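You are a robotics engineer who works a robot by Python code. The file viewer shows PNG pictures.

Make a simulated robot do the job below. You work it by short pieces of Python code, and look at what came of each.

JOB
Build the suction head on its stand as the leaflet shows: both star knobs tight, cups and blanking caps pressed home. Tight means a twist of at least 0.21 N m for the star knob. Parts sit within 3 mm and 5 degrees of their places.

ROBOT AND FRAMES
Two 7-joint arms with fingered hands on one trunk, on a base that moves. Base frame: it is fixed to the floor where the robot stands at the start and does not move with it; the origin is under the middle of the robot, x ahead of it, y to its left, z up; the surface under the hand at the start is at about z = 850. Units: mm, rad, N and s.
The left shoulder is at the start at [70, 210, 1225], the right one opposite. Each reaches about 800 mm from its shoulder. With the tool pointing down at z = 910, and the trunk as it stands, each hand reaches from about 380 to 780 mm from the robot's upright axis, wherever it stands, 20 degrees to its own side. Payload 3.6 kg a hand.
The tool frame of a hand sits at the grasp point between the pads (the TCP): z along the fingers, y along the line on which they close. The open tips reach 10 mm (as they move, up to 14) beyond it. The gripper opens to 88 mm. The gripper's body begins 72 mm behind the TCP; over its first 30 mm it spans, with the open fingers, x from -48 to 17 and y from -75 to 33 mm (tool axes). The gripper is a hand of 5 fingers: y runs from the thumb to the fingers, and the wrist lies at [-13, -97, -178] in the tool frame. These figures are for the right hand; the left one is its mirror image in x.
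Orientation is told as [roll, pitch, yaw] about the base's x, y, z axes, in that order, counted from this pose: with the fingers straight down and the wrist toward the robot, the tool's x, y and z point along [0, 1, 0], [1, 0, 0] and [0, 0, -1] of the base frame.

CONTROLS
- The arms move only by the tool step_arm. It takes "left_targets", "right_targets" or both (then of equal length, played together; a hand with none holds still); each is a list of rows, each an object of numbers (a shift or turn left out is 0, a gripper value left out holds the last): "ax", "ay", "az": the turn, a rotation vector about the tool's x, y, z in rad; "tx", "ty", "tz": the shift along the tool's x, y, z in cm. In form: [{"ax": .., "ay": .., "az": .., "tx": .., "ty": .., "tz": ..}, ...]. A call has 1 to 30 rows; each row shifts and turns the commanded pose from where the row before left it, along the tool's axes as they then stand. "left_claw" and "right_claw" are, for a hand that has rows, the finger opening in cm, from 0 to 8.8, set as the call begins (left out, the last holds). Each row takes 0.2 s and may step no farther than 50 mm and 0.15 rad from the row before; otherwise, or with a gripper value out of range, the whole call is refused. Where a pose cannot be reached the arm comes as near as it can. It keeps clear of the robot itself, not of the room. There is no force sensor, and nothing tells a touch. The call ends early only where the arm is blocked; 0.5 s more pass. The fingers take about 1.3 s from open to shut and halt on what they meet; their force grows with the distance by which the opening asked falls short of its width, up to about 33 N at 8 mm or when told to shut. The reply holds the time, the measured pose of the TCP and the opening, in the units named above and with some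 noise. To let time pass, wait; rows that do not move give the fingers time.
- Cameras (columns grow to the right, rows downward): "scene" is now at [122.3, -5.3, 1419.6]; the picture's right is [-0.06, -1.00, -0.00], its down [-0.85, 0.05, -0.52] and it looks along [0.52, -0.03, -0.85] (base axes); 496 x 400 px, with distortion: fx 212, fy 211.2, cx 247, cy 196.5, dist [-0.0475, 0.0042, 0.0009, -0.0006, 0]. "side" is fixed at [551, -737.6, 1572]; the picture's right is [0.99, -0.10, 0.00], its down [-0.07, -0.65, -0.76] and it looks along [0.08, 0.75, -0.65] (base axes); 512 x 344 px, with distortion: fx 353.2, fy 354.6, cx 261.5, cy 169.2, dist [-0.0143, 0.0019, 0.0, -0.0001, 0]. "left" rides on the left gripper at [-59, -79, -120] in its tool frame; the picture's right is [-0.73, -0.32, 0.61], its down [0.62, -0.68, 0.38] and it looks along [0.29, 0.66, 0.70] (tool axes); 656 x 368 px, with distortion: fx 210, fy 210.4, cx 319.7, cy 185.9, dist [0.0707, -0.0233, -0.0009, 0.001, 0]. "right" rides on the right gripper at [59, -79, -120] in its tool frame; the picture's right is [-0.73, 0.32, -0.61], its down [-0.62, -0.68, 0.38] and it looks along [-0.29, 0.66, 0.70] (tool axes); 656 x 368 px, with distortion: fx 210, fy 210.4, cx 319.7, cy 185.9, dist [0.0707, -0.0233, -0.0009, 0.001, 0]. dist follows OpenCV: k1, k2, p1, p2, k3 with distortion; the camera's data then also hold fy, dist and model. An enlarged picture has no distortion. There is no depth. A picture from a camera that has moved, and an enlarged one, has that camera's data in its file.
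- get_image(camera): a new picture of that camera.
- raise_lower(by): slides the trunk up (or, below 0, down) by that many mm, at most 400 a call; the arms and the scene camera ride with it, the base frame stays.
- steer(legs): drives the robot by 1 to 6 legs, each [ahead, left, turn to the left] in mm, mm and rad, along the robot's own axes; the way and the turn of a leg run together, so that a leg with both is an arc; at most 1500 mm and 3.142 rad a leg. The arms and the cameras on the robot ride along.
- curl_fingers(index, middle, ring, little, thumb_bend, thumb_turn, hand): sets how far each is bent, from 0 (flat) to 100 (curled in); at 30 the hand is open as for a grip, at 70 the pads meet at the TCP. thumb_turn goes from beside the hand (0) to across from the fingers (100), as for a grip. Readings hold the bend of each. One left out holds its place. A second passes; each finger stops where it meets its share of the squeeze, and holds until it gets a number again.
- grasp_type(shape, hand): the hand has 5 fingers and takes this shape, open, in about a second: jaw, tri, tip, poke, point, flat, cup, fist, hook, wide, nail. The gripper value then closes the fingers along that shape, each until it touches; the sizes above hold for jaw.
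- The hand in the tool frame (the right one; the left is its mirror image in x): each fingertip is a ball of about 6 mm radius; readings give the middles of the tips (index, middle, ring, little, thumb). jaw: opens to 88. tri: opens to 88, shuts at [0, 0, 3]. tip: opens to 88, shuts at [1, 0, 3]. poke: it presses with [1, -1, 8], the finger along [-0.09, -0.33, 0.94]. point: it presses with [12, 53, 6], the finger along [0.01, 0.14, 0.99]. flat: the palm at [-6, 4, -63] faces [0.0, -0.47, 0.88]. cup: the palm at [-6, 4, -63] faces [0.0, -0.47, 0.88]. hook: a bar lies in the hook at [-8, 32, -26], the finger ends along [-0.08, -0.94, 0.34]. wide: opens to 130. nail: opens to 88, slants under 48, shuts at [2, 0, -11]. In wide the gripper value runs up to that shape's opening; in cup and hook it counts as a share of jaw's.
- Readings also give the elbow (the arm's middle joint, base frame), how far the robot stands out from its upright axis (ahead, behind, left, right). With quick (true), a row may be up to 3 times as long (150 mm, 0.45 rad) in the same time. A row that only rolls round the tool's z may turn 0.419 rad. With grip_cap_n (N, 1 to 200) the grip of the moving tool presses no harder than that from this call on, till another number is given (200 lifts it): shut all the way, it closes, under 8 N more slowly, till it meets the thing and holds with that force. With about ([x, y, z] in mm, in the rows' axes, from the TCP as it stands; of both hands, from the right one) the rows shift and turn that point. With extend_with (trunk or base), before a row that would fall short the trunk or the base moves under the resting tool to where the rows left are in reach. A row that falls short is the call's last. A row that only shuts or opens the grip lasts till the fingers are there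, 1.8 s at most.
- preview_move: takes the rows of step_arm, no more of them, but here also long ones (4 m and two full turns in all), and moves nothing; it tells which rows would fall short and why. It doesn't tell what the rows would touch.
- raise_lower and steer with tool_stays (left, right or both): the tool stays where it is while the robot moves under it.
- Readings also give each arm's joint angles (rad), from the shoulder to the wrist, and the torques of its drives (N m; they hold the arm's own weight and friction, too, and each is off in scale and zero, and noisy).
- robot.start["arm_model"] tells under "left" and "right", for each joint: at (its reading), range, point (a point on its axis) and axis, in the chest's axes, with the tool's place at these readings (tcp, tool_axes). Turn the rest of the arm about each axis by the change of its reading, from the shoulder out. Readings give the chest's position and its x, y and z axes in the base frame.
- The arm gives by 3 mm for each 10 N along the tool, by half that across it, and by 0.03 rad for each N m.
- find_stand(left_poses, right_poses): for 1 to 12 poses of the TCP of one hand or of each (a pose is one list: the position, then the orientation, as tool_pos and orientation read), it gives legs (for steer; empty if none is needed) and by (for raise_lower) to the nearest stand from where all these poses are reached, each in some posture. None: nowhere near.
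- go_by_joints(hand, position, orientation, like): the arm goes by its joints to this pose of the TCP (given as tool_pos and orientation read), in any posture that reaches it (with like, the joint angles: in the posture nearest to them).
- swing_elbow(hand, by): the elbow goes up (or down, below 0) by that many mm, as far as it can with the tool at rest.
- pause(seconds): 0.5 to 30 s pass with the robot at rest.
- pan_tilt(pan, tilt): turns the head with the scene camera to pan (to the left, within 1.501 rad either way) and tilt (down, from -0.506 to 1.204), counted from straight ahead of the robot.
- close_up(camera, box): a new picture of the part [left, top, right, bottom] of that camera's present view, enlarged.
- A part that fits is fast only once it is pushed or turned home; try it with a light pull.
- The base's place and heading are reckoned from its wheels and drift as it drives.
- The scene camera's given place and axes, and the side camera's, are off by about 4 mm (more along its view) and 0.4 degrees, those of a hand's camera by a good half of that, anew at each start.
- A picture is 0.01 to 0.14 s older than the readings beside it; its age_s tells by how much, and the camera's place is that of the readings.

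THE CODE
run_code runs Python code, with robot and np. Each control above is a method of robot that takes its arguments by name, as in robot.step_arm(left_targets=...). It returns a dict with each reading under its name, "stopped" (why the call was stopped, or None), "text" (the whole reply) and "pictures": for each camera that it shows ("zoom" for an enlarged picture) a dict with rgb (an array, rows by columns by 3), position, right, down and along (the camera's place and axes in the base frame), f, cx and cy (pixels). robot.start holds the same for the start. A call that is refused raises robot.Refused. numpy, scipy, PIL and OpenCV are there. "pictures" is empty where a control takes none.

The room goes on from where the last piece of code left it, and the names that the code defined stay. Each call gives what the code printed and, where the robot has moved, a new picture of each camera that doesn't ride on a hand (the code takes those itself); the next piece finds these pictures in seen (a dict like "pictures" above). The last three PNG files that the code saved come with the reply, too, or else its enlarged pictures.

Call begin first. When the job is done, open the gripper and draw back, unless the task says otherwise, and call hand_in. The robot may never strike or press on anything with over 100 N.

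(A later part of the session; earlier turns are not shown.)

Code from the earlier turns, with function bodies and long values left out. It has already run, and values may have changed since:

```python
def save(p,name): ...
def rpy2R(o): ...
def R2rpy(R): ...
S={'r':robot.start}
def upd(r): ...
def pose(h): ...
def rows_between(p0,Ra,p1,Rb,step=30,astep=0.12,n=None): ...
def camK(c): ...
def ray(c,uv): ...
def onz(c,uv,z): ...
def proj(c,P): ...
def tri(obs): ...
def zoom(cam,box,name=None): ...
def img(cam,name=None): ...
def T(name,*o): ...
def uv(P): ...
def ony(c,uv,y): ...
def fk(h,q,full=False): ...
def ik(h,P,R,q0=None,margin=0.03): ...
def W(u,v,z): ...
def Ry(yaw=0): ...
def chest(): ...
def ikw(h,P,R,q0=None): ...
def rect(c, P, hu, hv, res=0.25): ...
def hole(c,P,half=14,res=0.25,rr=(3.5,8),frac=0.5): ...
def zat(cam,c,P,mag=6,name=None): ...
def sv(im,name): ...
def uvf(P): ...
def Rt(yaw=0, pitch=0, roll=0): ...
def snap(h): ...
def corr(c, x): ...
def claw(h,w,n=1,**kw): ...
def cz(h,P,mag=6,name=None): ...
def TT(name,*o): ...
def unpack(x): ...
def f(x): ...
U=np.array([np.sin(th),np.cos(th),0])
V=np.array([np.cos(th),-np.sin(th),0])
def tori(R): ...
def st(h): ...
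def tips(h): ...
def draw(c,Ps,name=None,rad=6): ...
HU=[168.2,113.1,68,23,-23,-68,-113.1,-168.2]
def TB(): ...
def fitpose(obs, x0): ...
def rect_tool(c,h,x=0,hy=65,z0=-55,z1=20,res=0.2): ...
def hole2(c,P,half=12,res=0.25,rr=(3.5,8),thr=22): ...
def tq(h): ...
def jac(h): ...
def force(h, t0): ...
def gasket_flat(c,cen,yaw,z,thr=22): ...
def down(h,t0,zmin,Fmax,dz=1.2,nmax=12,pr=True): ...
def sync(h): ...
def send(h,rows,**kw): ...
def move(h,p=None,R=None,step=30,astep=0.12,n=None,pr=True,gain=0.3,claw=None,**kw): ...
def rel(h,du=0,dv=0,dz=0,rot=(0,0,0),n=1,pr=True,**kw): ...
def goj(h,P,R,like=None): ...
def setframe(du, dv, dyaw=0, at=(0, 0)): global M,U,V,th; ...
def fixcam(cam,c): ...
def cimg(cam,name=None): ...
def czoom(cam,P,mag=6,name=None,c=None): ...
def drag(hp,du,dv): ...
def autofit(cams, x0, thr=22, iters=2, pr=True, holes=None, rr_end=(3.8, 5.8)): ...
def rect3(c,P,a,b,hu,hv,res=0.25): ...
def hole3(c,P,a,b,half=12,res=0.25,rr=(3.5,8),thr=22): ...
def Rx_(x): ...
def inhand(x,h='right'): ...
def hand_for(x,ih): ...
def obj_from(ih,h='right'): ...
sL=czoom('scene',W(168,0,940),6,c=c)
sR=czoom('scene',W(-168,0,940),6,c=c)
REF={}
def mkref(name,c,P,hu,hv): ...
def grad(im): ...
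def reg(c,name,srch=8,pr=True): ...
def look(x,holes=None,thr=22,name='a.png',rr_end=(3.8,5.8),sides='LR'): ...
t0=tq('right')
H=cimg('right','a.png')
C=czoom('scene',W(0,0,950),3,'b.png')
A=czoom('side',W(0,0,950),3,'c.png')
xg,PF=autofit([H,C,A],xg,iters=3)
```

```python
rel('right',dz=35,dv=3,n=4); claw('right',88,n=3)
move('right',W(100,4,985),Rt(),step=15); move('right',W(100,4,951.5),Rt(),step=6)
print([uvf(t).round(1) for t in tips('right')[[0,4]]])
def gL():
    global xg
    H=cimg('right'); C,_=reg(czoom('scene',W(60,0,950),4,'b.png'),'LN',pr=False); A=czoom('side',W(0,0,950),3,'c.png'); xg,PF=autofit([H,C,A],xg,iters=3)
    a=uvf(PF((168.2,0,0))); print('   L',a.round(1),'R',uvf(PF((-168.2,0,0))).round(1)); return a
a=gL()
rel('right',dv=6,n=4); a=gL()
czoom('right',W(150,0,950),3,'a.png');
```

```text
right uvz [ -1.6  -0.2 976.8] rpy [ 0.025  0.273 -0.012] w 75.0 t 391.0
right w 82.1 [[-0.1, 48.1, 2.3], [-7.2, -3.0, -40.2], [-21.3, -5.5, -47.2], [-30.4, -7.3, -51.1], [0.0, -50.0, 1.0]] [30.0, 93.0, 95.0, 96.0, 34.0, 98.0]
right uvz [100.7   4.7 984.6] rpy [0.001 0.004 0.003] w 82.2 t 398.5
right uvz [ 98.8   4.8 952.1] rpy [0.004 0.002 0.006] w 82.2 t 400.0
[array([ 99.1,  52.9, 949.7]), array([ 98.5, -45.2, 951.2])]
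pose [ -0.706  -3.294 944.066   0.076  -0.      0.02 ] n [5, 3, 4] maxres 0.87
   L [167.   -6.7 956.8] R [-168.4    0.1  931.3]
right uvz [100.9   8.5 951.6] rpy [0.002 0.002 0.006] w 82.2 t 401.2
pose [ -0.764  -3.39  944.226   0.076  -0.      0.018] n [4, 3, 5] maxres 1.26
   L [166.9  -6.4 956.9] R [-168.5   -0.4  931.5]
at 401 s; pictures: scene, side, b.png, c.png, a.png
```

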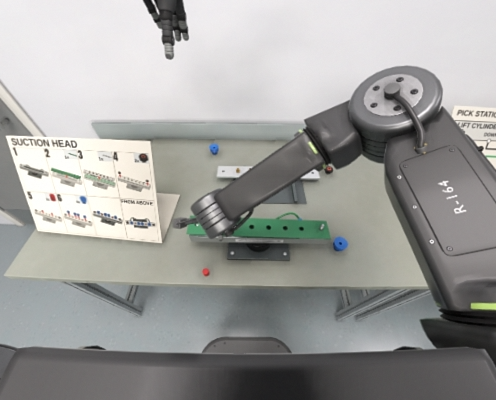

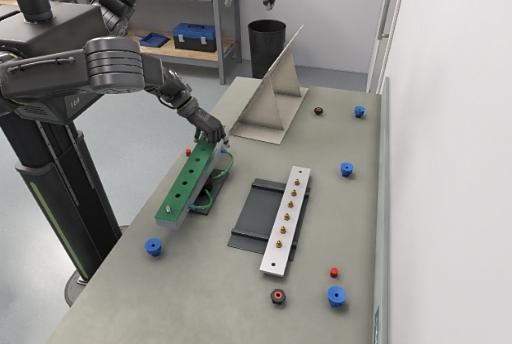

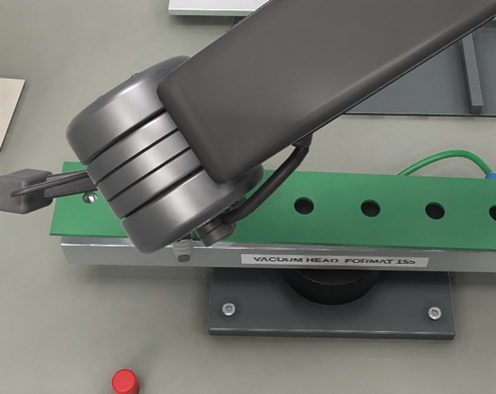

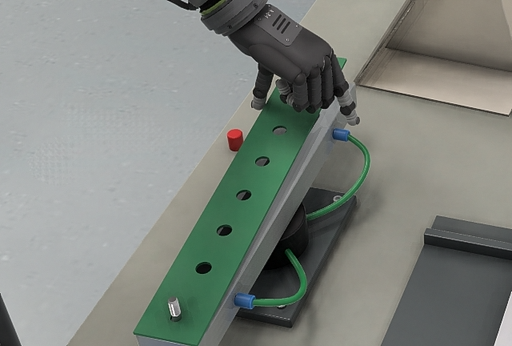

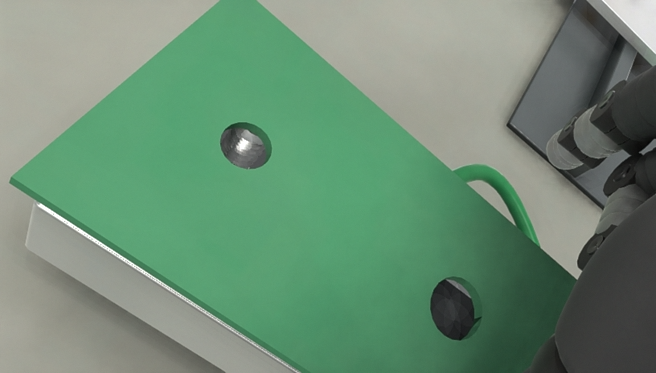

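```python
for i in range(10):
    rel('right',dv=1.2,n=3)
    try: a=gL()
    except Exception as e: print(e); break
    if a[2]<950 or a[1]>-0.6: break
czoom('right',W(150,0,950),3,'a.png');
```

```text
right uvz [100.2   9.9 950.6] rpy [0.004 0.004 0.002] w 82.1 t 402.1
pose [ -0.798  -2.897 944.022   0.073  -0.      0.014] n [4, 3, 5] maxres 0.65
   L [166.9  -5.3 956.2] R [-168.5   -0.5  931.8]
right uvz [100.1  12.5 951.6] rpy [0.005 0.004 0.004] w 82.1 t 403.0
pose [ -0.533  -1.898 943.695   0.074  -0.      0.012] n [4, 3, 5] maxres 1.07
   L [167.2  -4.  956.2] R [-168.3    0.2  931.2]
right uvz [100.4  12.3 951.1] rpy [0.005 0.004 0.002] w 82.1 t 403.8
pose [ -1.555  -1.827 944.593   0.071  -0.      0.011] n [4, 3, 5] maxres 1.07
   L [166.2  -3.7 956.5] R [-169.3    0.   932.6]
right uvz [100.7  13.1 951.3] rpy [0.005 0.004 0.002] w 82.1 t 404.6
pose [ -0.184  -0.282 943.309   0.075  -0.      0.004] n [4, 3, 5] maxres 2.24
   L [167.5  -1.  955.8] R [-167.9    0.4  930.8]
right uvz [100.6  15.  951.7] rpy [0.005 0.004 0.002] w 82.1 t 405.6
pose [ -1.116  -7.678 944.525   0.125  -0.      0.072] n [0, 3, 1] maxres 0.3
   L [165.3 -19.7 965.4] R [-167.6    4.4  923.6]
right uvz [100.6  16.  951.7] rpy [0.002 0.004 0.004] w 82.1 t 406.5
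pose [ -0.554   0.555 930.7    -0.003  -0.     -0.   ] n [1, 3, 5] maxres 1.43
   L [167.6   0.6 930.2] R [-168.8    0.5  931.2]
at 406 s; pictures: scene, side, b.png, c.png, a.png
```

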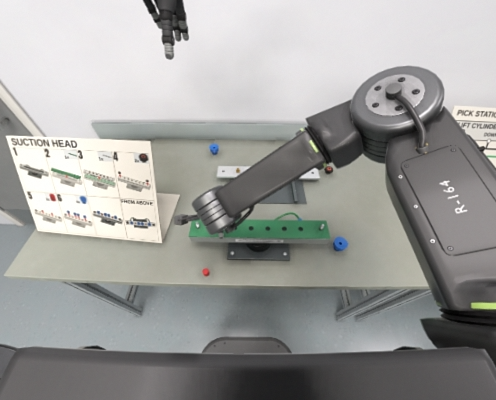

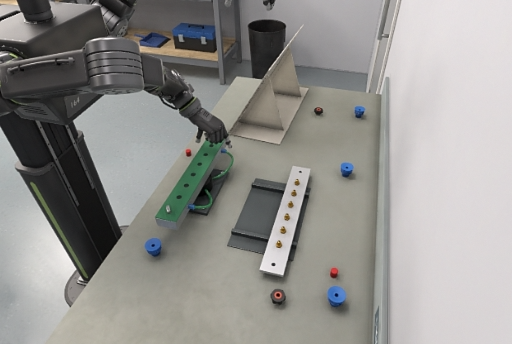

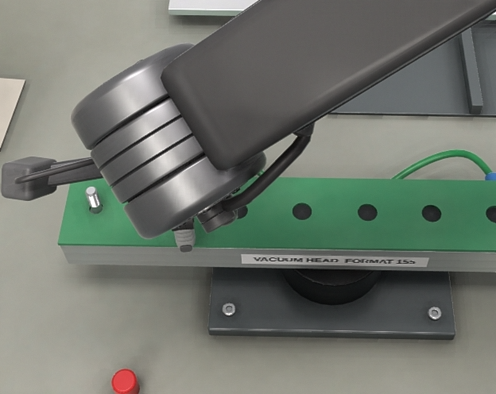

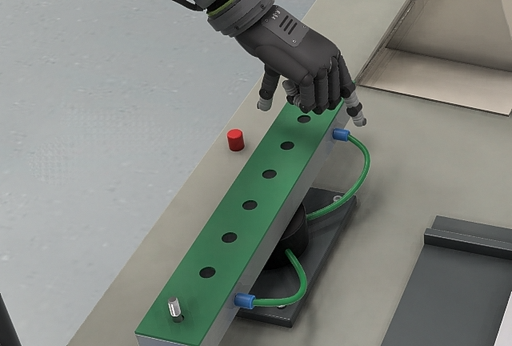

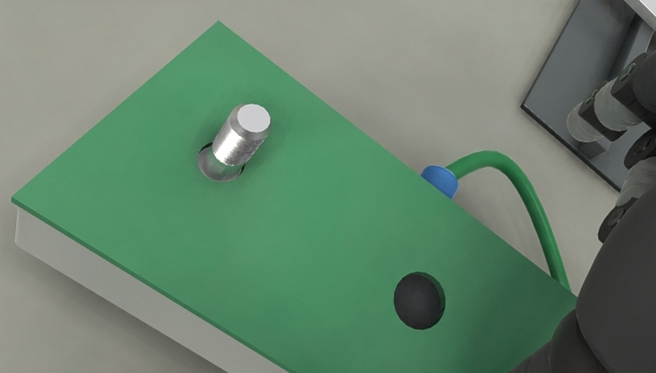

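```python
rel('right',dz=50,dv=-5,n=3); move('right',W(-39,200,1010),Rt())
upd(robot.grasp_type(shape='tri',hand='right'))
c=cimg('scene'); sL2=czoom('scene',W(168,0,940),6,c=c); sR2=czoom('scene',W(-168,0,940),6,c=c)
sv(np.hstack([sL2['rgb'],sR2['rgb']]),'a.png'); d=cimg('side'); dL=czoom('side',W(168,0,935),6,c=d); dR=czoom('side',W(-168,0,935),6,c=d); sv(np.hstack([dL['rgb'],dR['rgb']]),'b.png')
C,_=reg(czoom('scene',W(0,0,930),3),'LN'); A=czoom('side',W(0,0,930),3); xg,PF=autofit([C,A],[0,0,929.5,0,0,0],holes=HU[1:7])
```

```text
right uvz [ 100.6   10.9 1001.8] rpy [0.004 0.004 0.002] w 82.1 t 407.5
right uvz [ -40.2  199.3 1009.2] rpy [ 0.001 -0.002  0.003] w 82.1 t 409.6
reg LN 2.12 0.01 q 0.86
pose [ -1.321   0.048 931.543  -0.003   0.      0.003] n [6, 5] maxres 0.69
at 416 s; pictures: scene, side, a.png, b.png
```

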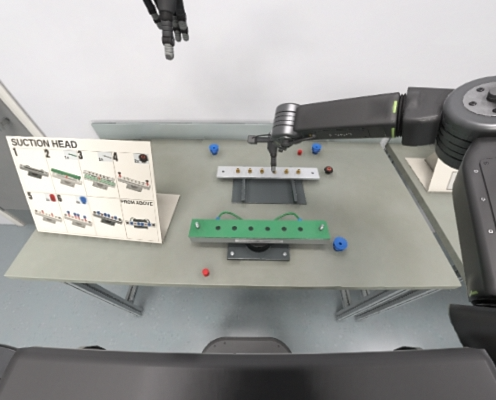

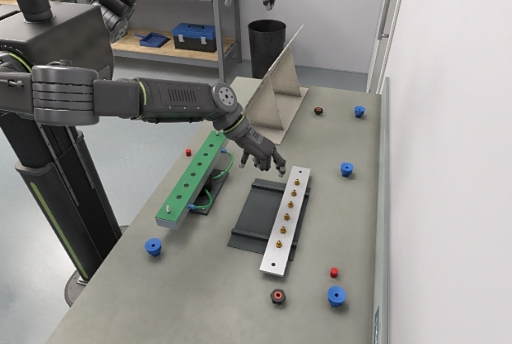

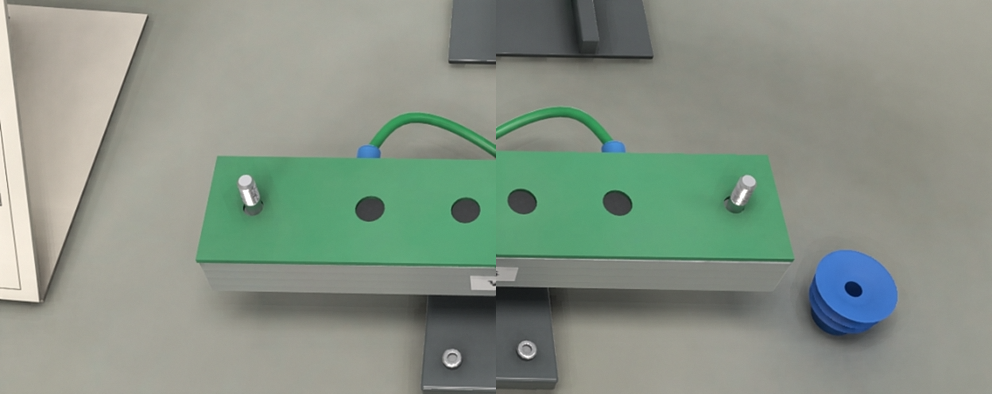

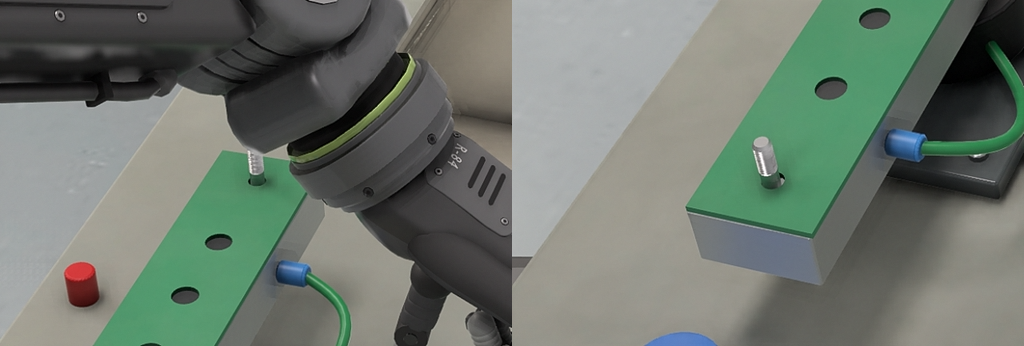

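```python
for nm,c_,px in (('LN',sL,(453,357)),('RN',sR,(32,350))):
    P=onz(c_,px,862); print(uvf(P)); mkref(nm,c_,P,9,9)
claw('right',66,n=3,grip_cap_n=30)
move('right',W(-39,274.6,960),Rt(),step=20); upd(robot.pause(seconds=0.5))
H=cimg('right','a.png'); C=czoom('scene',W(-39,274,875),4); A=czoom('side',W(-39,274,875),3)
for c_ in (H,C,A):
    print([None if b is None else uvf(b[0]).round(1) for b in [hole(c_,W(-39+du,274.6,874.6),rr=(3.9,5.6)) for du in (168.2,-168.2)]])
move('right',W(-39,274.6,900),Rt(),step=12); move('right',W(-39,274.6,880),Rt(),step=5); move('right',W(-39,274.6,874),Rt(),step=3)
print([uvf(t).round(1) for t in tips('right')[[0,1,4]]])
draw(czoom('right',W(-39,274.6,874),2.5),tips('right')[[0,1,4]],'b.png'); draw(czoom('side',W(-39,274.6,885),6),tips('right')[[0,1,4]],'c.png');
```

```text
[ 75.837 -43.641 862.   ]
[-75.618 -44.306 862.   ]
right w 57.9 [[6.2, 37.7, 5.0], [-6.6, 33.2, 2.7], [-21.3, -5.5, -47.7], [-30.1, -7.1, -52.9], [0.5, -27.5, 2.7]] [38.0, 46.0, 96.0, 97.0, 46.0, 99.0]
right uvz [-40.6 273.9 959.9] rpy [ 0.001 -0.002  0.003] w 72.8 t 422.1
[array([129.1, 276.3, 874.6]), array([-210.2,  276.2,  874.6])]
[array([128.7, 275.2, 874.6]), array([-207.2,  274.5,  874.6])]
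[None, array([-207.3,  274.6,  874.6])]
right uvz [-38.  274.6 901.3] rpy [ 0.002  0.001 -0.003] w 72.8 t 427.7
right uvz [-37.5 274.5 879.3] rpy [ 0.002  0.001 -0.003] w 72.8 t 429.6
right uvz [-37.1 273.7 873.6] rpy [ 0.002  0.001 -0.003] w 72.8 t 430.9
[array([-30.1, 311.4, 868.2]), array([-43.9, 313.3, 869.2]), array([-36.4, 234.9, 870.5])]
at 433 s; pictures: scene, side, a.png, b.png, c.png
```

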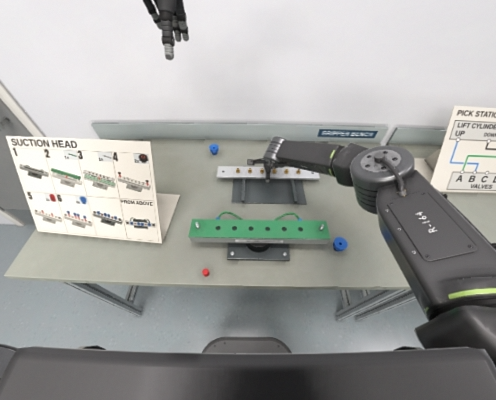

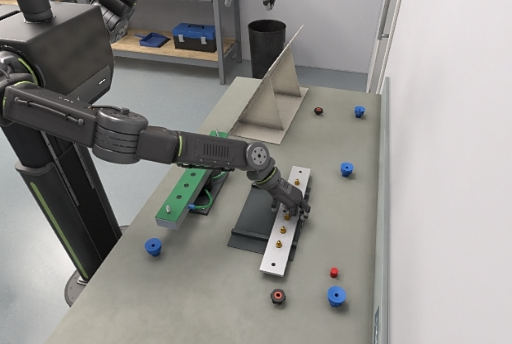

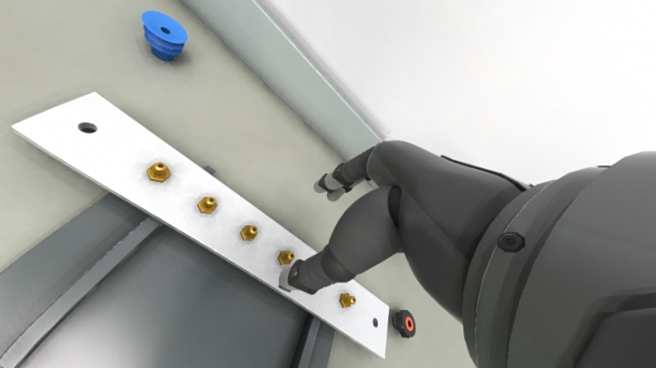

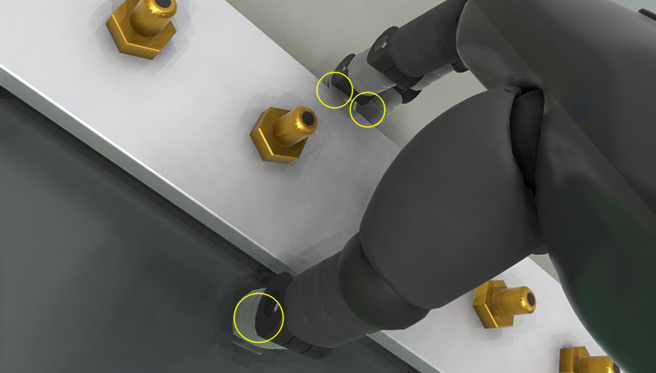

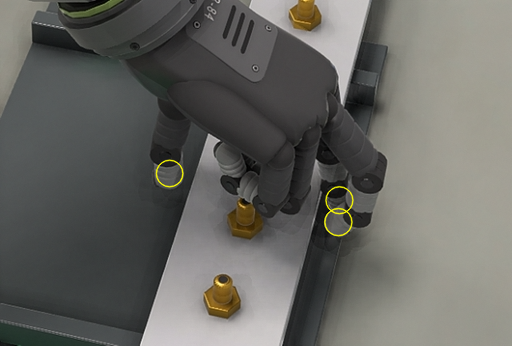

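```python
rel('right',du=-1.8,dv=0.8,dz=1.2,n=2)
for i in range(2): r=upd(robot.pause(seconds=1)); print(r['right_width'],r['right_bend'],np.array(r['right_fingertips'])[[0,1,4]].ravel())
claw('right',62,n=5)
for i in range(2): r=upd(robot.pause(seconds=1)); print(r['right_width'],r['right_bend'],np.array(r['right_fingertips'])[[0,1,4]].ravel())
st('right'); print([uvf(t).round(1) for t in tips('right')[[0,1,4]]])
draw(czoom('right',W(-39,274.6,874),2.5),tips('right')[[0,1,4]],'b.png'); draw(czoom('side',W(-39,274.6,885),6),tips('right')[[0,1,4]],'c.png');
```

```text
right uvz [-42.2 273.5 874.4] rpy [ 0.002  0.001 -0.003] w 72.8 t 437.3
72.8 [37.0, 40.0, 95.0, 96.0, 38.0, 98.0] [  7.1  37.7   5.4  -6.7  39.7   4.3   0.6 -38.8   3.1]
72.8 [37.0, 40.0, 95.0, 96.0, 38.0, 98.0] [  7.1  37.7   5.4  -6.7  39.7   4.3   0.6 -38.8   3.1]
right w 61.9 [[6.5, 36.7, 3.5], [-7.2, 36.9, 2.7], [-21.3, -5.9, -46.5], [-31.2, -7.0, -51.7], [-0.2, -38.3, 1.8]] [42.0, 41.0, 95.0, 96.0, 42.0, 99.0]
61.1 [42.0, 41.0, 95.0, 96.0, 43.0, 99.0] [  6.5  36.7   3.5  -7.2  36.9   2.7  -0.2 -38.3   1.8]
61.1 [42.0, 41.0, 95.0, 96.0, 43.0, 99.0] [  6.5  36.7   3.5  -7.2  36.9   2.7  -0.2 -38.3   1.8]
right uvz [-42.1 273.5 874.4] rpy [ 0.002  0.001 -0.003] w 61.1 t 444.2
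[array([-35.7, 310.2, 870.9]), array([-49.4, 310.4, 871.6]), array([-42.2, 235.2, 872.6])]
at 444 s; pictures: scene, side, b.png, c.png
```

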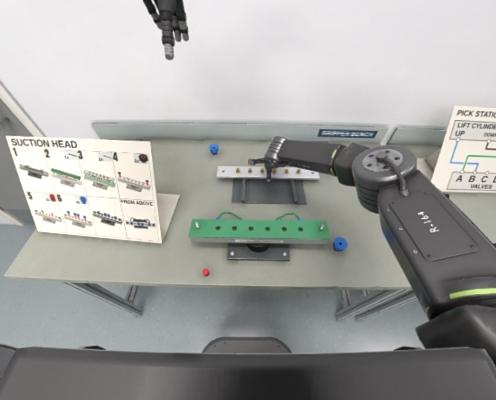

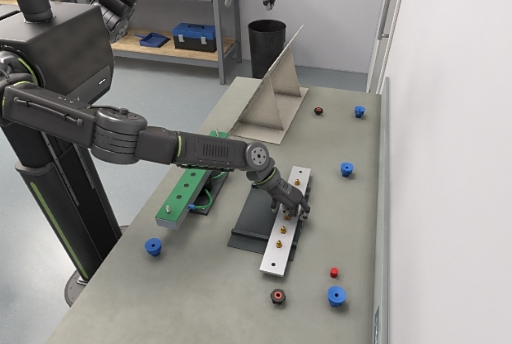

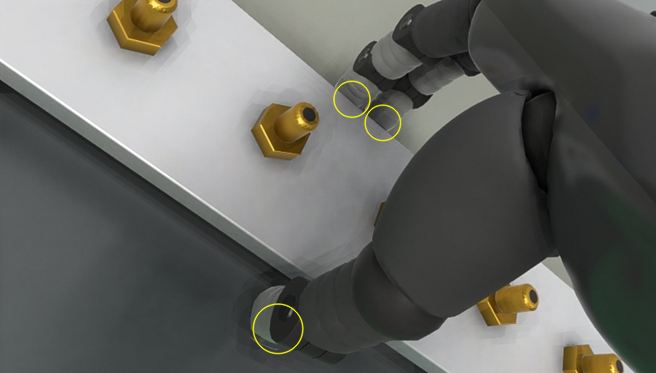

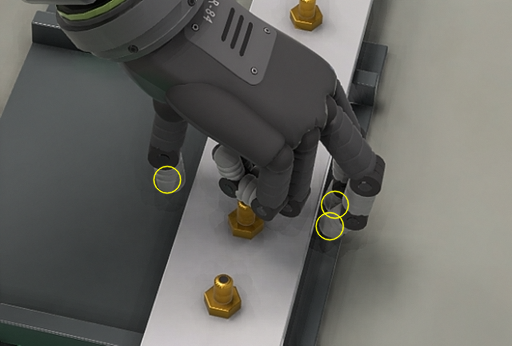

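```python
for i in range(4):
    p=uvf(pose('right')[0]); e=np.array([-39.2,275,874.2])-p
    if np.abs(e).max()<0.9: break
    rel('right',*(0.6*e),n=2)
claw('right',46,n=8,grip_cap_n=7); st('right')
draw(czoom('right',W(-39,274.6,874),2.5),tips('right')[[0,1,4]],'a.png')
claw('right',46,n=5,grip_cap_n=20); st('right')
draw(czoom('right',W(-39,274.6,874),2.5),tips('right')[[0,1,4]],'b.png'); draw(czoom('side',W(-39,274.6,885),3),tips('right')[[0,1,4]],'c.png');
```

```text
right uvz [-39.7 275.9 874.6] rpy [ 0.002  0.001 -0.003] w 61.1 t 444.9
right w 52.4 [[6.7, 32.0, 3.2], [-6.9, 32.6, 3.4], [-20.6, -4.8, -53.9], [-30.6, -6.2, -58.4], [0.0, -32.7, 3.3]] [46.0, 46.0, 100.0, 100.0, 46.0, 100.0]
right uvz [-39.8 275.9 874.6] rpy [ 0.002  0.001 -0.003] w 52.4 t 447.3
right w 49.3 [[7.6, 30.6, 3.9], [-6.3, 31.1, 3.5], [-20.8, -3.8, -55.3], [-31.5, -5.4, -58.4], [0.0, -32.0, 1.6]] [47.0, 47.0, 100.0, 100.0, 48.0, 100.0]
right uvz [-39.7 276.1 874.4] rpy [ 0.002  0.001 -0.003] w 49.3 t 448.9
at 449 s; pictures: scene, side, a.png, b.png, c.png
```

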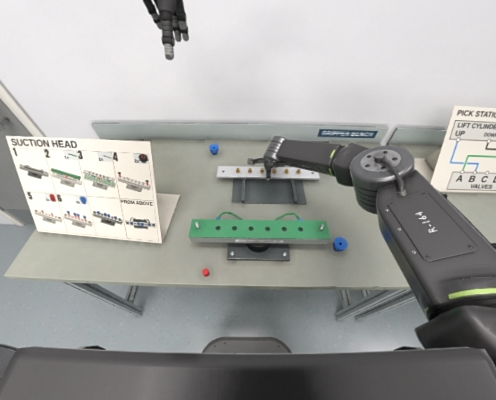

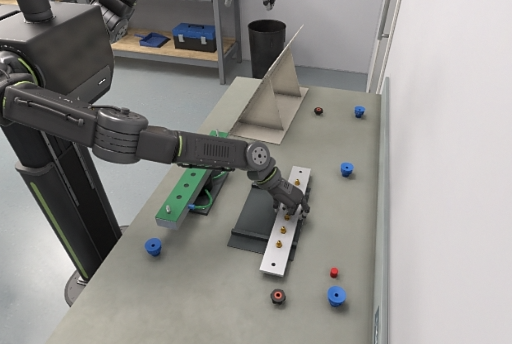

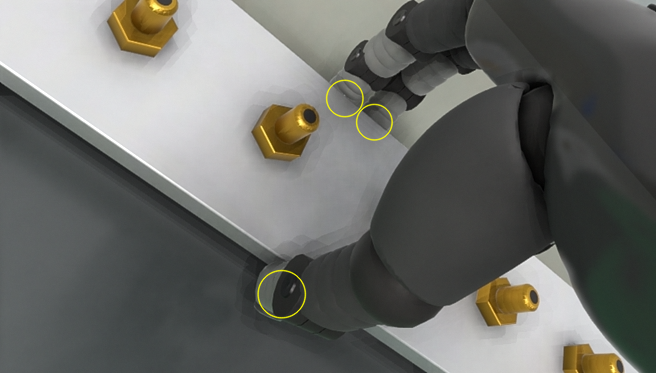

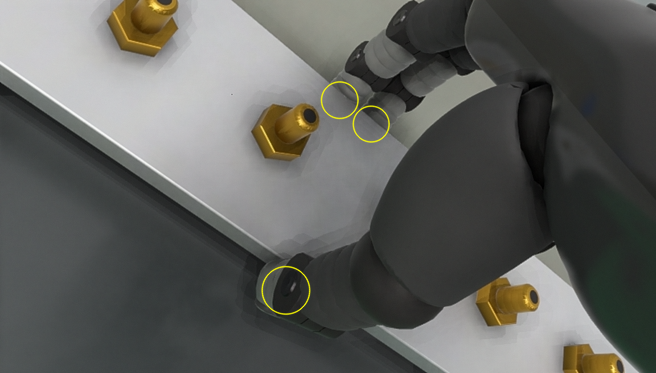

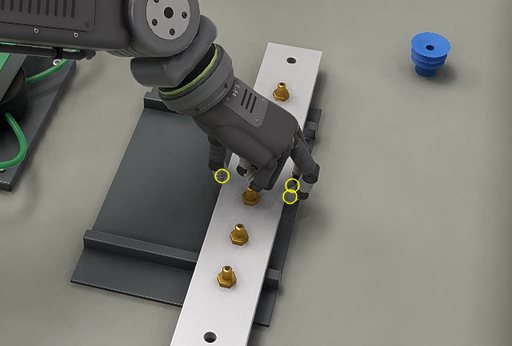

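```python
def plate_holes(x,regn=None,thr=30):
    c=cimg('scene'); d=cimg('side'); h=cimg('right'); out={}; ims=[]
    P=lambda du: W(*x[:3])+Rx_(x)[:,1]*du
    for sd,du in (('L',168.2),('R',-168.2)):
        s_=czoom('scene',P(du),6,c=c)
        if regn:
            _,(a,b,q)=reg(czoom('scene',W(*REF[sd+'N'][0]),6,c=c),sd+'N',pr=False)
            if q>0.7: s_['position']=s_['position']-a*U-b*V
            else: print('no reg',sd,q)
        cs=[s_,czoom('side',P(du),6,c=d)]+([czoom('right',P(du),6,c=h)] if sd=='L' else [])
        ob=[]
        for cc in cs:
            b=hole3(cc,P(du),Rx_(x)[:,1],Rx_(x)[:,0],half=13,thr=thr,rr=(3.9,5.8)); ob.append(None if b is None else (cc,proj(cc,b)))
            ims.append(rect(cc,W(du,0,P(du)[2]) if regn else P(du),32,36,0.25)[0])
        oo=[o for o in ob if o is not None]
        if ob[0] is not None and ob[1] is not None: oo=ob[:2]
        if len(oo)>=2:
            Pq,res=tri(oo); out[sd]=uvf(Pq); print(sd,uvf(Pq).round(2),res.round(2),'pred',uvf(P(du)).round(1),[o is not None for o in ob])
            if sd=='L' and ob[2] is not None: print('  hand cam',uvf(onz(ob[2][0],ob[2][1],out[sd][2])).round(2))
        else: print(sd,[None if o is None else uvf(onz(o[0],o[1],P(du)[2])).round(2) for o in ob],'pred',uvf(P(du)).round(1))
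    sv(np.hstack(ims),'a.png'); out['cam']=cs
    return out
def x_from(o,pitch=0):
    a,b=o['L'],o['R']; d=a-b; return np.r_[(a+b)/2,np.arcsin(d[2]/np.linalg.norm(d)),pitch,-np.arctan2(d[1],d[0])]
IHp=inhand(np.array([-39,274.6,874.6,0,0,0]))
t0=tq('right'); rel('right',dz=9,n=6); upd(robot.pause(seconds=1.5)); print(force('right',t0),np.array(S['r']['right_fingertips'])[[0,1,4]].ravel())
o=plate_holes(obj_from(IHp)); draw(czoom('right',W(-39,274.6,882),2.5),tips('right')[[0,1,4]],'b.png');
```

```text
right uvz [-38.4 275.7 883.5] rpy [ 0.002  0.001 -0.003] w 48.7 t 450.7
[-0.4 -1.3 -3.9] [  7.6  30.6   3.9  -6.8  30.7   3.5  -0.3 -32.2   3.6]
L [None, None, None] pred [130.3 274.3 883.7]
R [None, None] pred [-206.1  274.3  883.7]
at 452 s; pictures: scene, side, a.png, b.png
```

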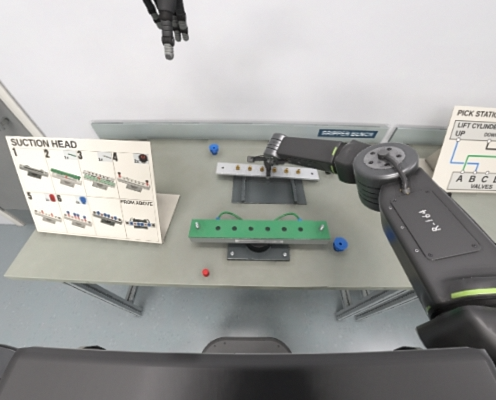

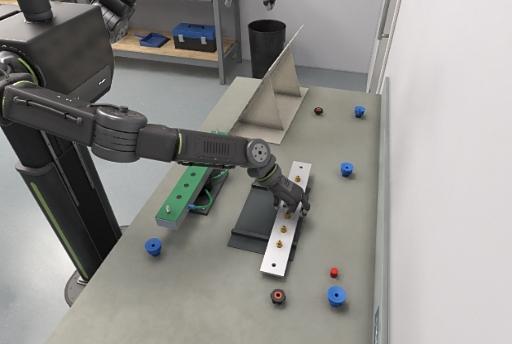

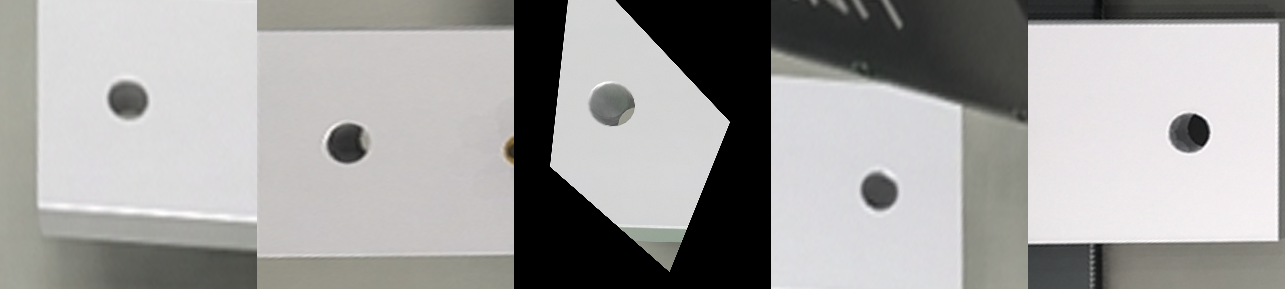

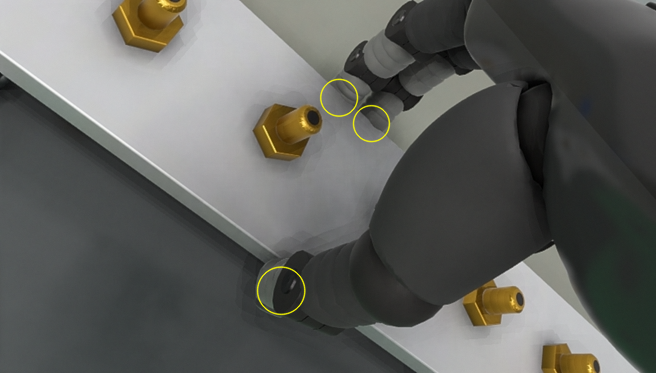

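```python
x=obj_from(IHp); x[3]+=0.065
o=plate_holes(x); x=x_from(o); print(x)
upd(robot.pause(seconds=2)); o=plate_holes(x); x=x_from(o); print(x)
czoom('side',W(-130,274,875),6,'b.png');
```

```text
L [128.79 275.93 892.88] [0.15 0.15] pred [129.9 274.3 894.6] [True, True, True]
  hand cam [129.14 277.54 892.88]
R [-206.38  275.3   871.08] [0.34 0.34] pred [-205.8  274.3  872.8] [True, True]
[-38.796 275.612 881.981   0.065   0.     -0.002]
L [128.93 276.05 889.53] [0.23 0.23] pred [129.  275.9 892.9] [True, True, True]
  hand cam [128.71 277.47 889.53]
R [-206.81  274.76  874.74] [0.22 0.22] pred [-206.6  275.3  871.1] [True, True]
[-38.938 275.404 882.135   0.044   0.     -0.004]
at 454 s; pictures: scene, side, a.png, b.png
```

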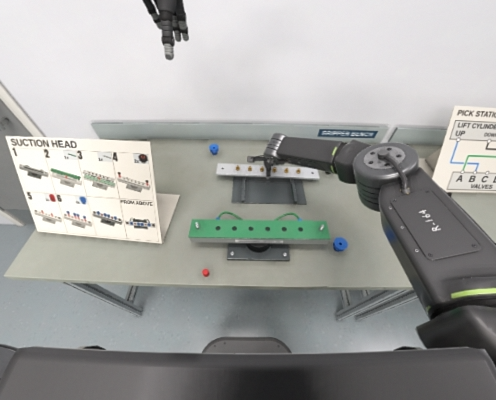

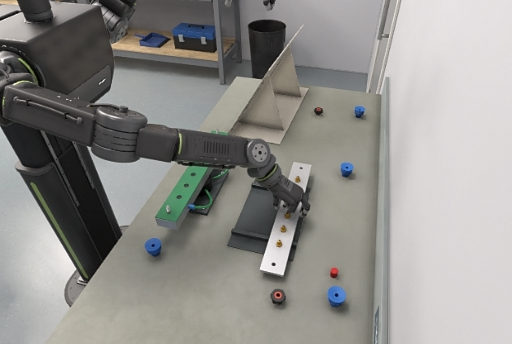

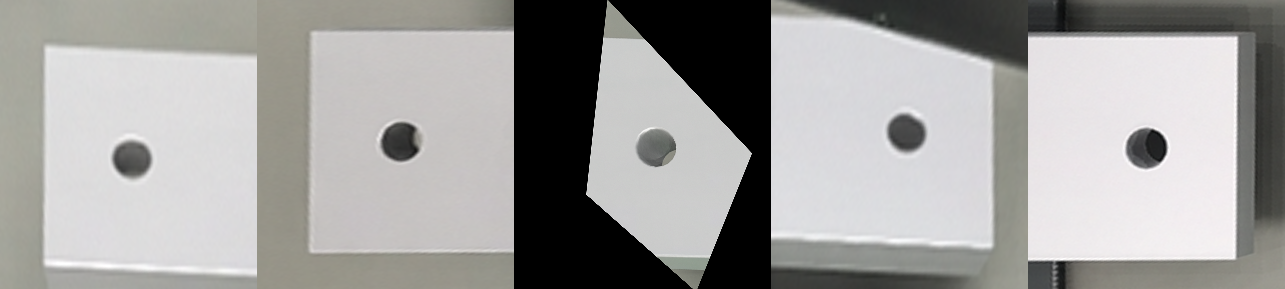

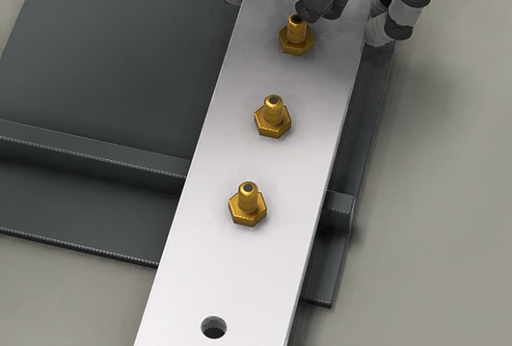

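```python
def quick_tilt(x):
    P=lambda du: W(*x[:3])+Rx_(x)[:,1]*du
    d=czoom('side',P(-168.2),6); b=hole3(d,P(-168.2),Rx_(x)[:,1],Rx_(x)[:,0],half=22,thr=30,rr=(3.9,5.8))
    t,v=ray(d,proj(d,b)); k=((P(-168.2)-t)@U)/(v@U); return uvf(t+k*v)
for i in range(8):
    upd(robot.pause(seconds=0.5)); print(S['r']['time_s'],quick_tilt(x).round(1),S['r']['right_width'],np.array(S['r']['right_fingertips'])[[0,1,4]].ravel())
```

```text
454.7 [-207.   275.7  870.9] 48.3 [  7.6  30.6   3.9  -6.8  30.7   3.5  -0.7 -31.6   1.6]
455.2 [-207.   276.1  875.1] 49.3 [  8.   30.9   4.3  -6.4  32.5   4.    0.9 -32.2   3.3]
455.7 [-207.   275.6  873.8] 49.3 [  8.   30.9   4.3  -7.1  31.4   4.6   0.9 -32.2   3.3]
456.2 [-207.   275.6  872.6] 49.3 [  8.   30.9   4.3  -7.1  31.4   4.6   0.9 -32.2   3.3]
456.7 [-207.   275.6  874.4] 49.3 [  8.   30.9   4.3  -7.1  31.4   4.6   0.9 -32.2   3.3]
457.2 [-207.   275.6  872.3] 49.3 [  8.   30.9   4.3  -7.1  31.4   4.6   0.9 -32.2   3.3]
457.7 [-207.   275.6  874.1] 49.3 [  8.   30.9   4.3  -7.1  31.4   4.6   0.9 -32.2   3.3]
458.2 [-207.   275.6  873.1] 49.3 [  8.   30.9   4.3  -7.1  31.4   4.6   0.9 -32.2   3.3]
at 458 s; pictures: scene, side, 911_zoom.png, 914_zoom.png, 917_zoom.png
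```

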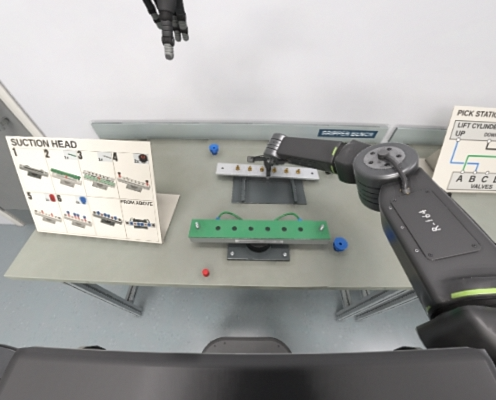

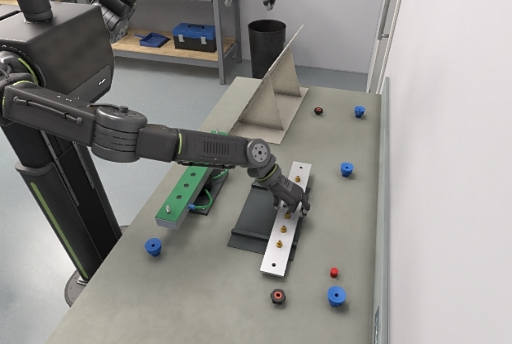

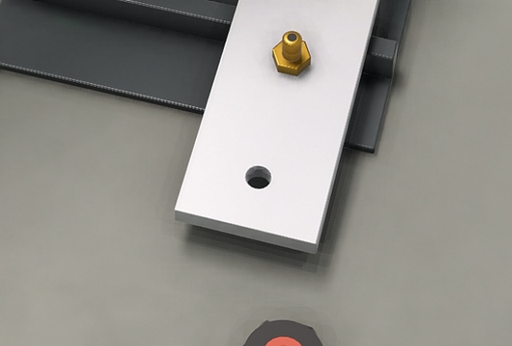

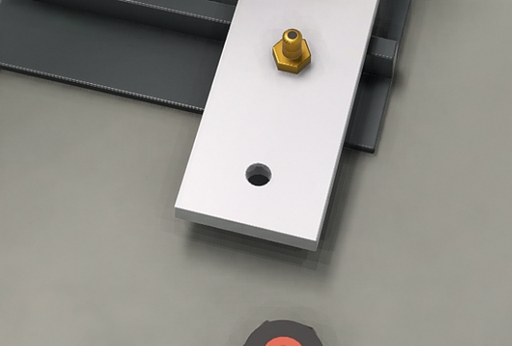

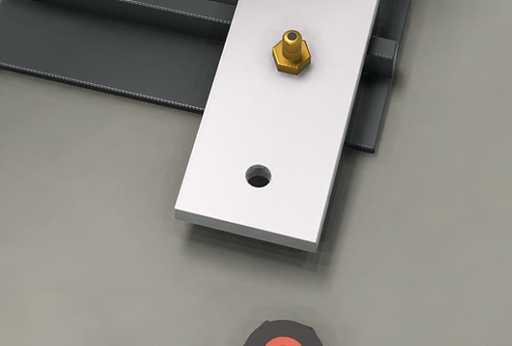

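```python
x[3]=0.051; IHp=inhand(x)
move('right',*hand_for([-39,274,910,0,0,0],IHp),step=3)
move('right',*hand_for([-25,200,985,0,0,0],IHp),step=7)
upd(robot.pause(seconds=4)); o=plate_holes(obj_from(IHp)); 
if len(o)==3: x=x_from(o); print(x); IHp=inhand(x)
czoom('right',W(*x[:3]),2.5,'b.png');
```

```text
right uvz [-39.3 273.9 909.6] rpy [-0.052 -0.001  0.003] w 48.8 t 460.8
right uvz [-23.6 199.1 986.4] rpy [-0.051  0.001  0.001] w 48.7 t 464.4
L [None, None, None] pred [144.1 198.6 984.2]
R [None, None] pred [-192.3  199.   985.5]
at 468 s; pictures: scene, side, a.png, b.png
```

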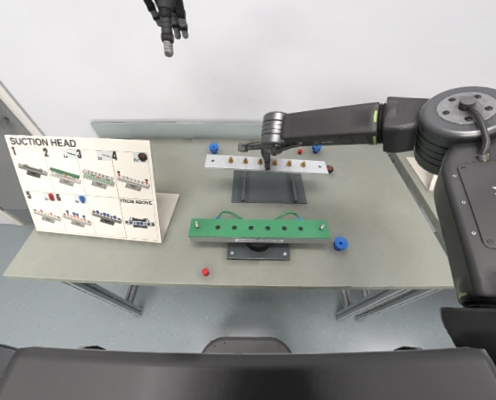

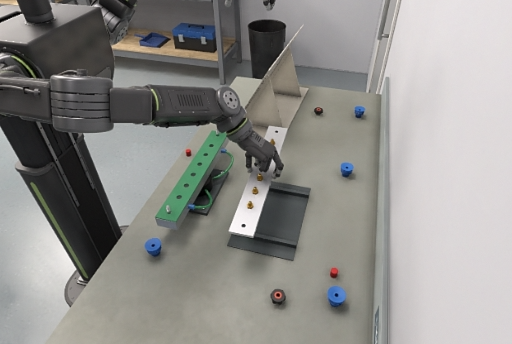

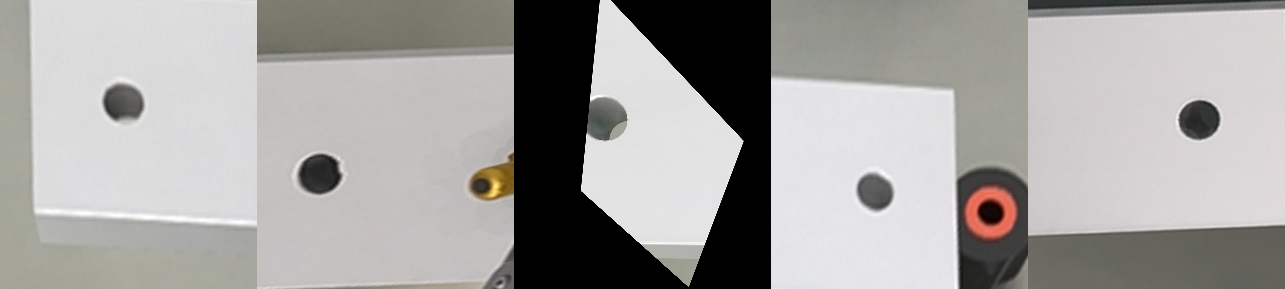

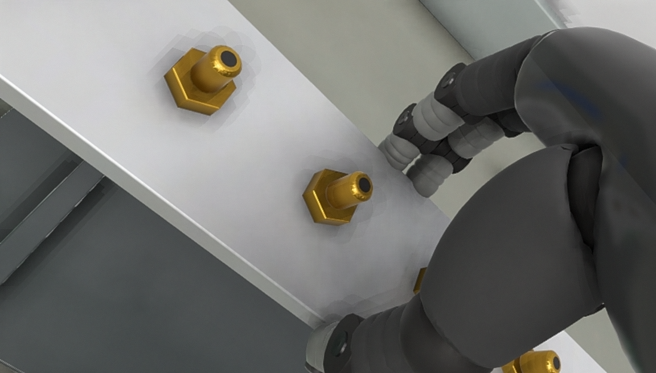

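```python
x=obj_from(IHp); x[3]+=0.085; x[2]-=2; x[5]+=0.02
o=plate_holes(x); x=x_from(o); print(x); p,R=pose('right'); print(R.T@(W(*x[:3])-p)); print(np.array(S['r']['right_fingertips'])[[0,1,4]].ravel(),S['r']['right_width'])
draw(czoom('side',W(*x[:3]),6),tips('right')[[0,1,4]],'b.png'); draw(czoom('scene',W(*x[:3]),6),tips('right')[[0,1,4]],'c.png');
```

```text
L [142.38 195.13 996.84] [0.32 0.32] pred [143.5 195.2 996.5] [True, True, False]
R [-192.61  201.15  972.32] [0.1 0.1] pred [-191.7  202.3  969.2] [True, True]
[-25.114 198.144 984.583   0.073   0.      0.018]
[-1.319 -1.002  1.689]
[  6.6  31.1   2.9  -6.5  30.9   3.5   0.4 -32.2   3. ] 48.2
at 468 s; pictures: a.png, b.png, c.png
```

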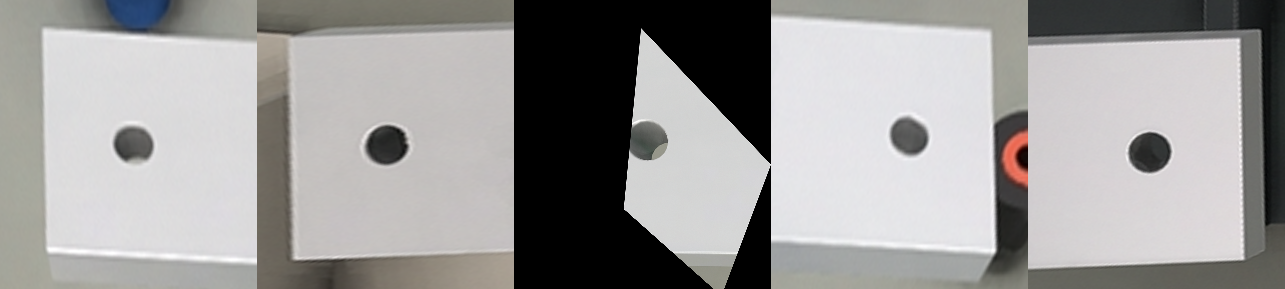

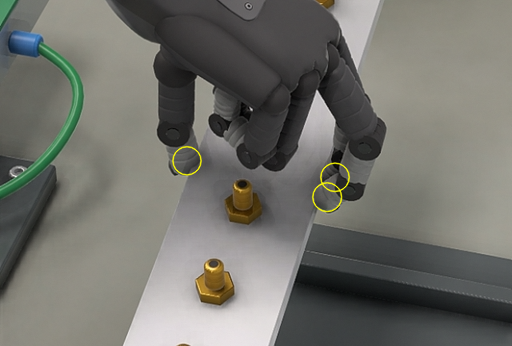

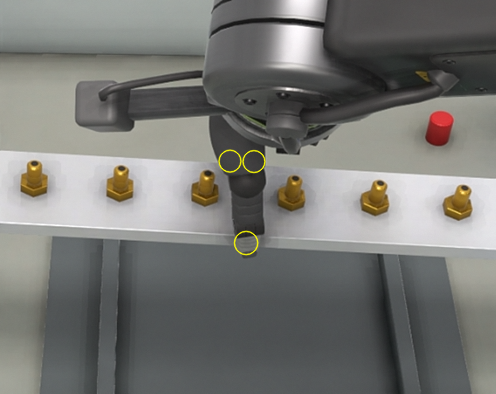

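```python
IHp=inhand(x)
move('right',*hand_for([-39,215,895,0.02,0,0],IHp),step=8)
t0=tq('right'); x=obj_from(IHp); print(x)
move('right',*hand_for([-39,215,875.5,0.02,0,0],IHp),step=3); print(force('right',t0))
A=czoom('side',W(-39,215,880),3,'b.png'); czoom('right',W(-39,215,875),2.5,'c.png');
```

```text
right uvz [-38.4 214.6 896.1] rpy [-0.103 -0.003 -0.014] w 47.0 t 471.4
[-39.86  213.608 894.552   0.023  -0.002   0.002]
right uvz [-36.8 217.3 877.8] rpy [-0.105 -0.007 -0.014] w 49.2 t 473.3
[-0.6 -0.7  3.7]
at 473 s; pictures: scene, side, b.png, c.png
```

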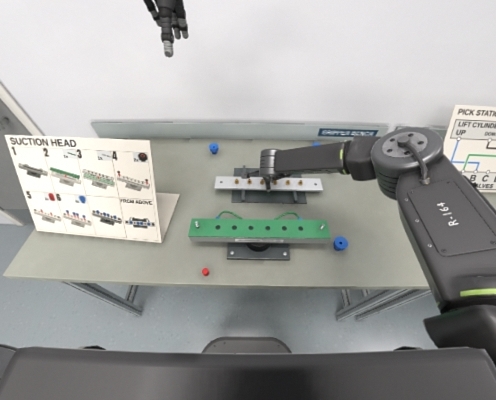

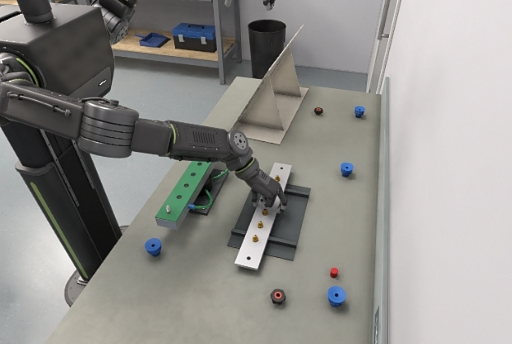

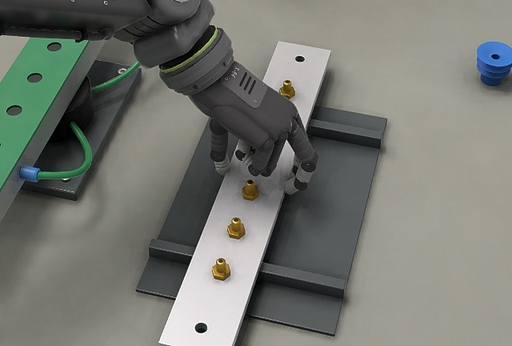

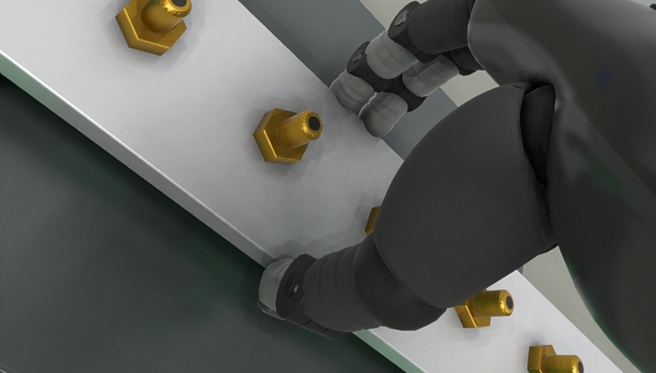

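```python
rel('right',dz=-0.5,n=1); claw('right',66,n=5); rel('right',dz=50,n=4); move('right',W(-260,180,1000),Rt())
C,_=reg(czoom('scene',W(-20,110,880),3),'LN'); A=czoom('side',W(-39,215,875),3)
PH=[]
for c_ in (C,A):
    PH.append([hole(c_,W(-38+du,216,874.6),rr=(3.9,5.6))[0] for du in (168.2,-168.2)]); print([uvf(p).round(1) for p in PH[-1]])
sync('left'); q,e=ikw('left',W(100,100,1080),Rt(),[1.852,0.656,-1.632,1.932,1.194,-1.412,1.316]); print(q,e)
move('left',W(100,100,1200),Rt()); move('left',W(100,100,1060),Rt()); print(S['r']['left_joint angles'],uvf(S['r']['left_elbow']))
img('left','a.png');
```

```text
right uvz [-36.7 217.4 877.7] rpy [-0.103 -0.006 -0.012] w 49.5 t 474.1
right w 66.5 [[6.6, 39.2, 3.1], [-6.5, 39.3, 4.3], [-21.0, -6.0, -47.2], [-30.5, -6.6, -51.7], [-0.1, -39.5, 3.2]] [40.0, 40.0, 95.0, 96.0, 40.0, 99.0]
right uvz [-37.  215.9 927.1] rpy [-0.113 -0.003 -0.013] w 66.5 t 477.6
right uvz [-261.8  180.3 1001.6] rpy [-0.002  0.001 -0.004] w 66.5 t 480.3
reg LN 0.16 0.01 q 0.93
[array([129.9, 217.3, 874.6]), array([-206.3,  214.6,  874.6])]
[array([130.4, 216.3, 874.6]), array([-206.1,  214.2,  874.6])]
[ 2.075  0.518 -2.063  1.976  1.205 -1.109  1.563] 0.005624325585766856
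left uvz [  98.7  100.6 1198.5] rpy [-0.003  0.001  0.006] w 87.5 t 481.8
left uvz [  97.1   99.1 1059.7] rpy [-0.002  0.004 -0.003] w 87.5 t 483.4
[2.162, 0.44, -2.218, 1.984, 1.211, -0.977, 1.656] [ 349.802 -108.012 1371.5  ]
at 483 s; pictures: scene, side, a.png
```

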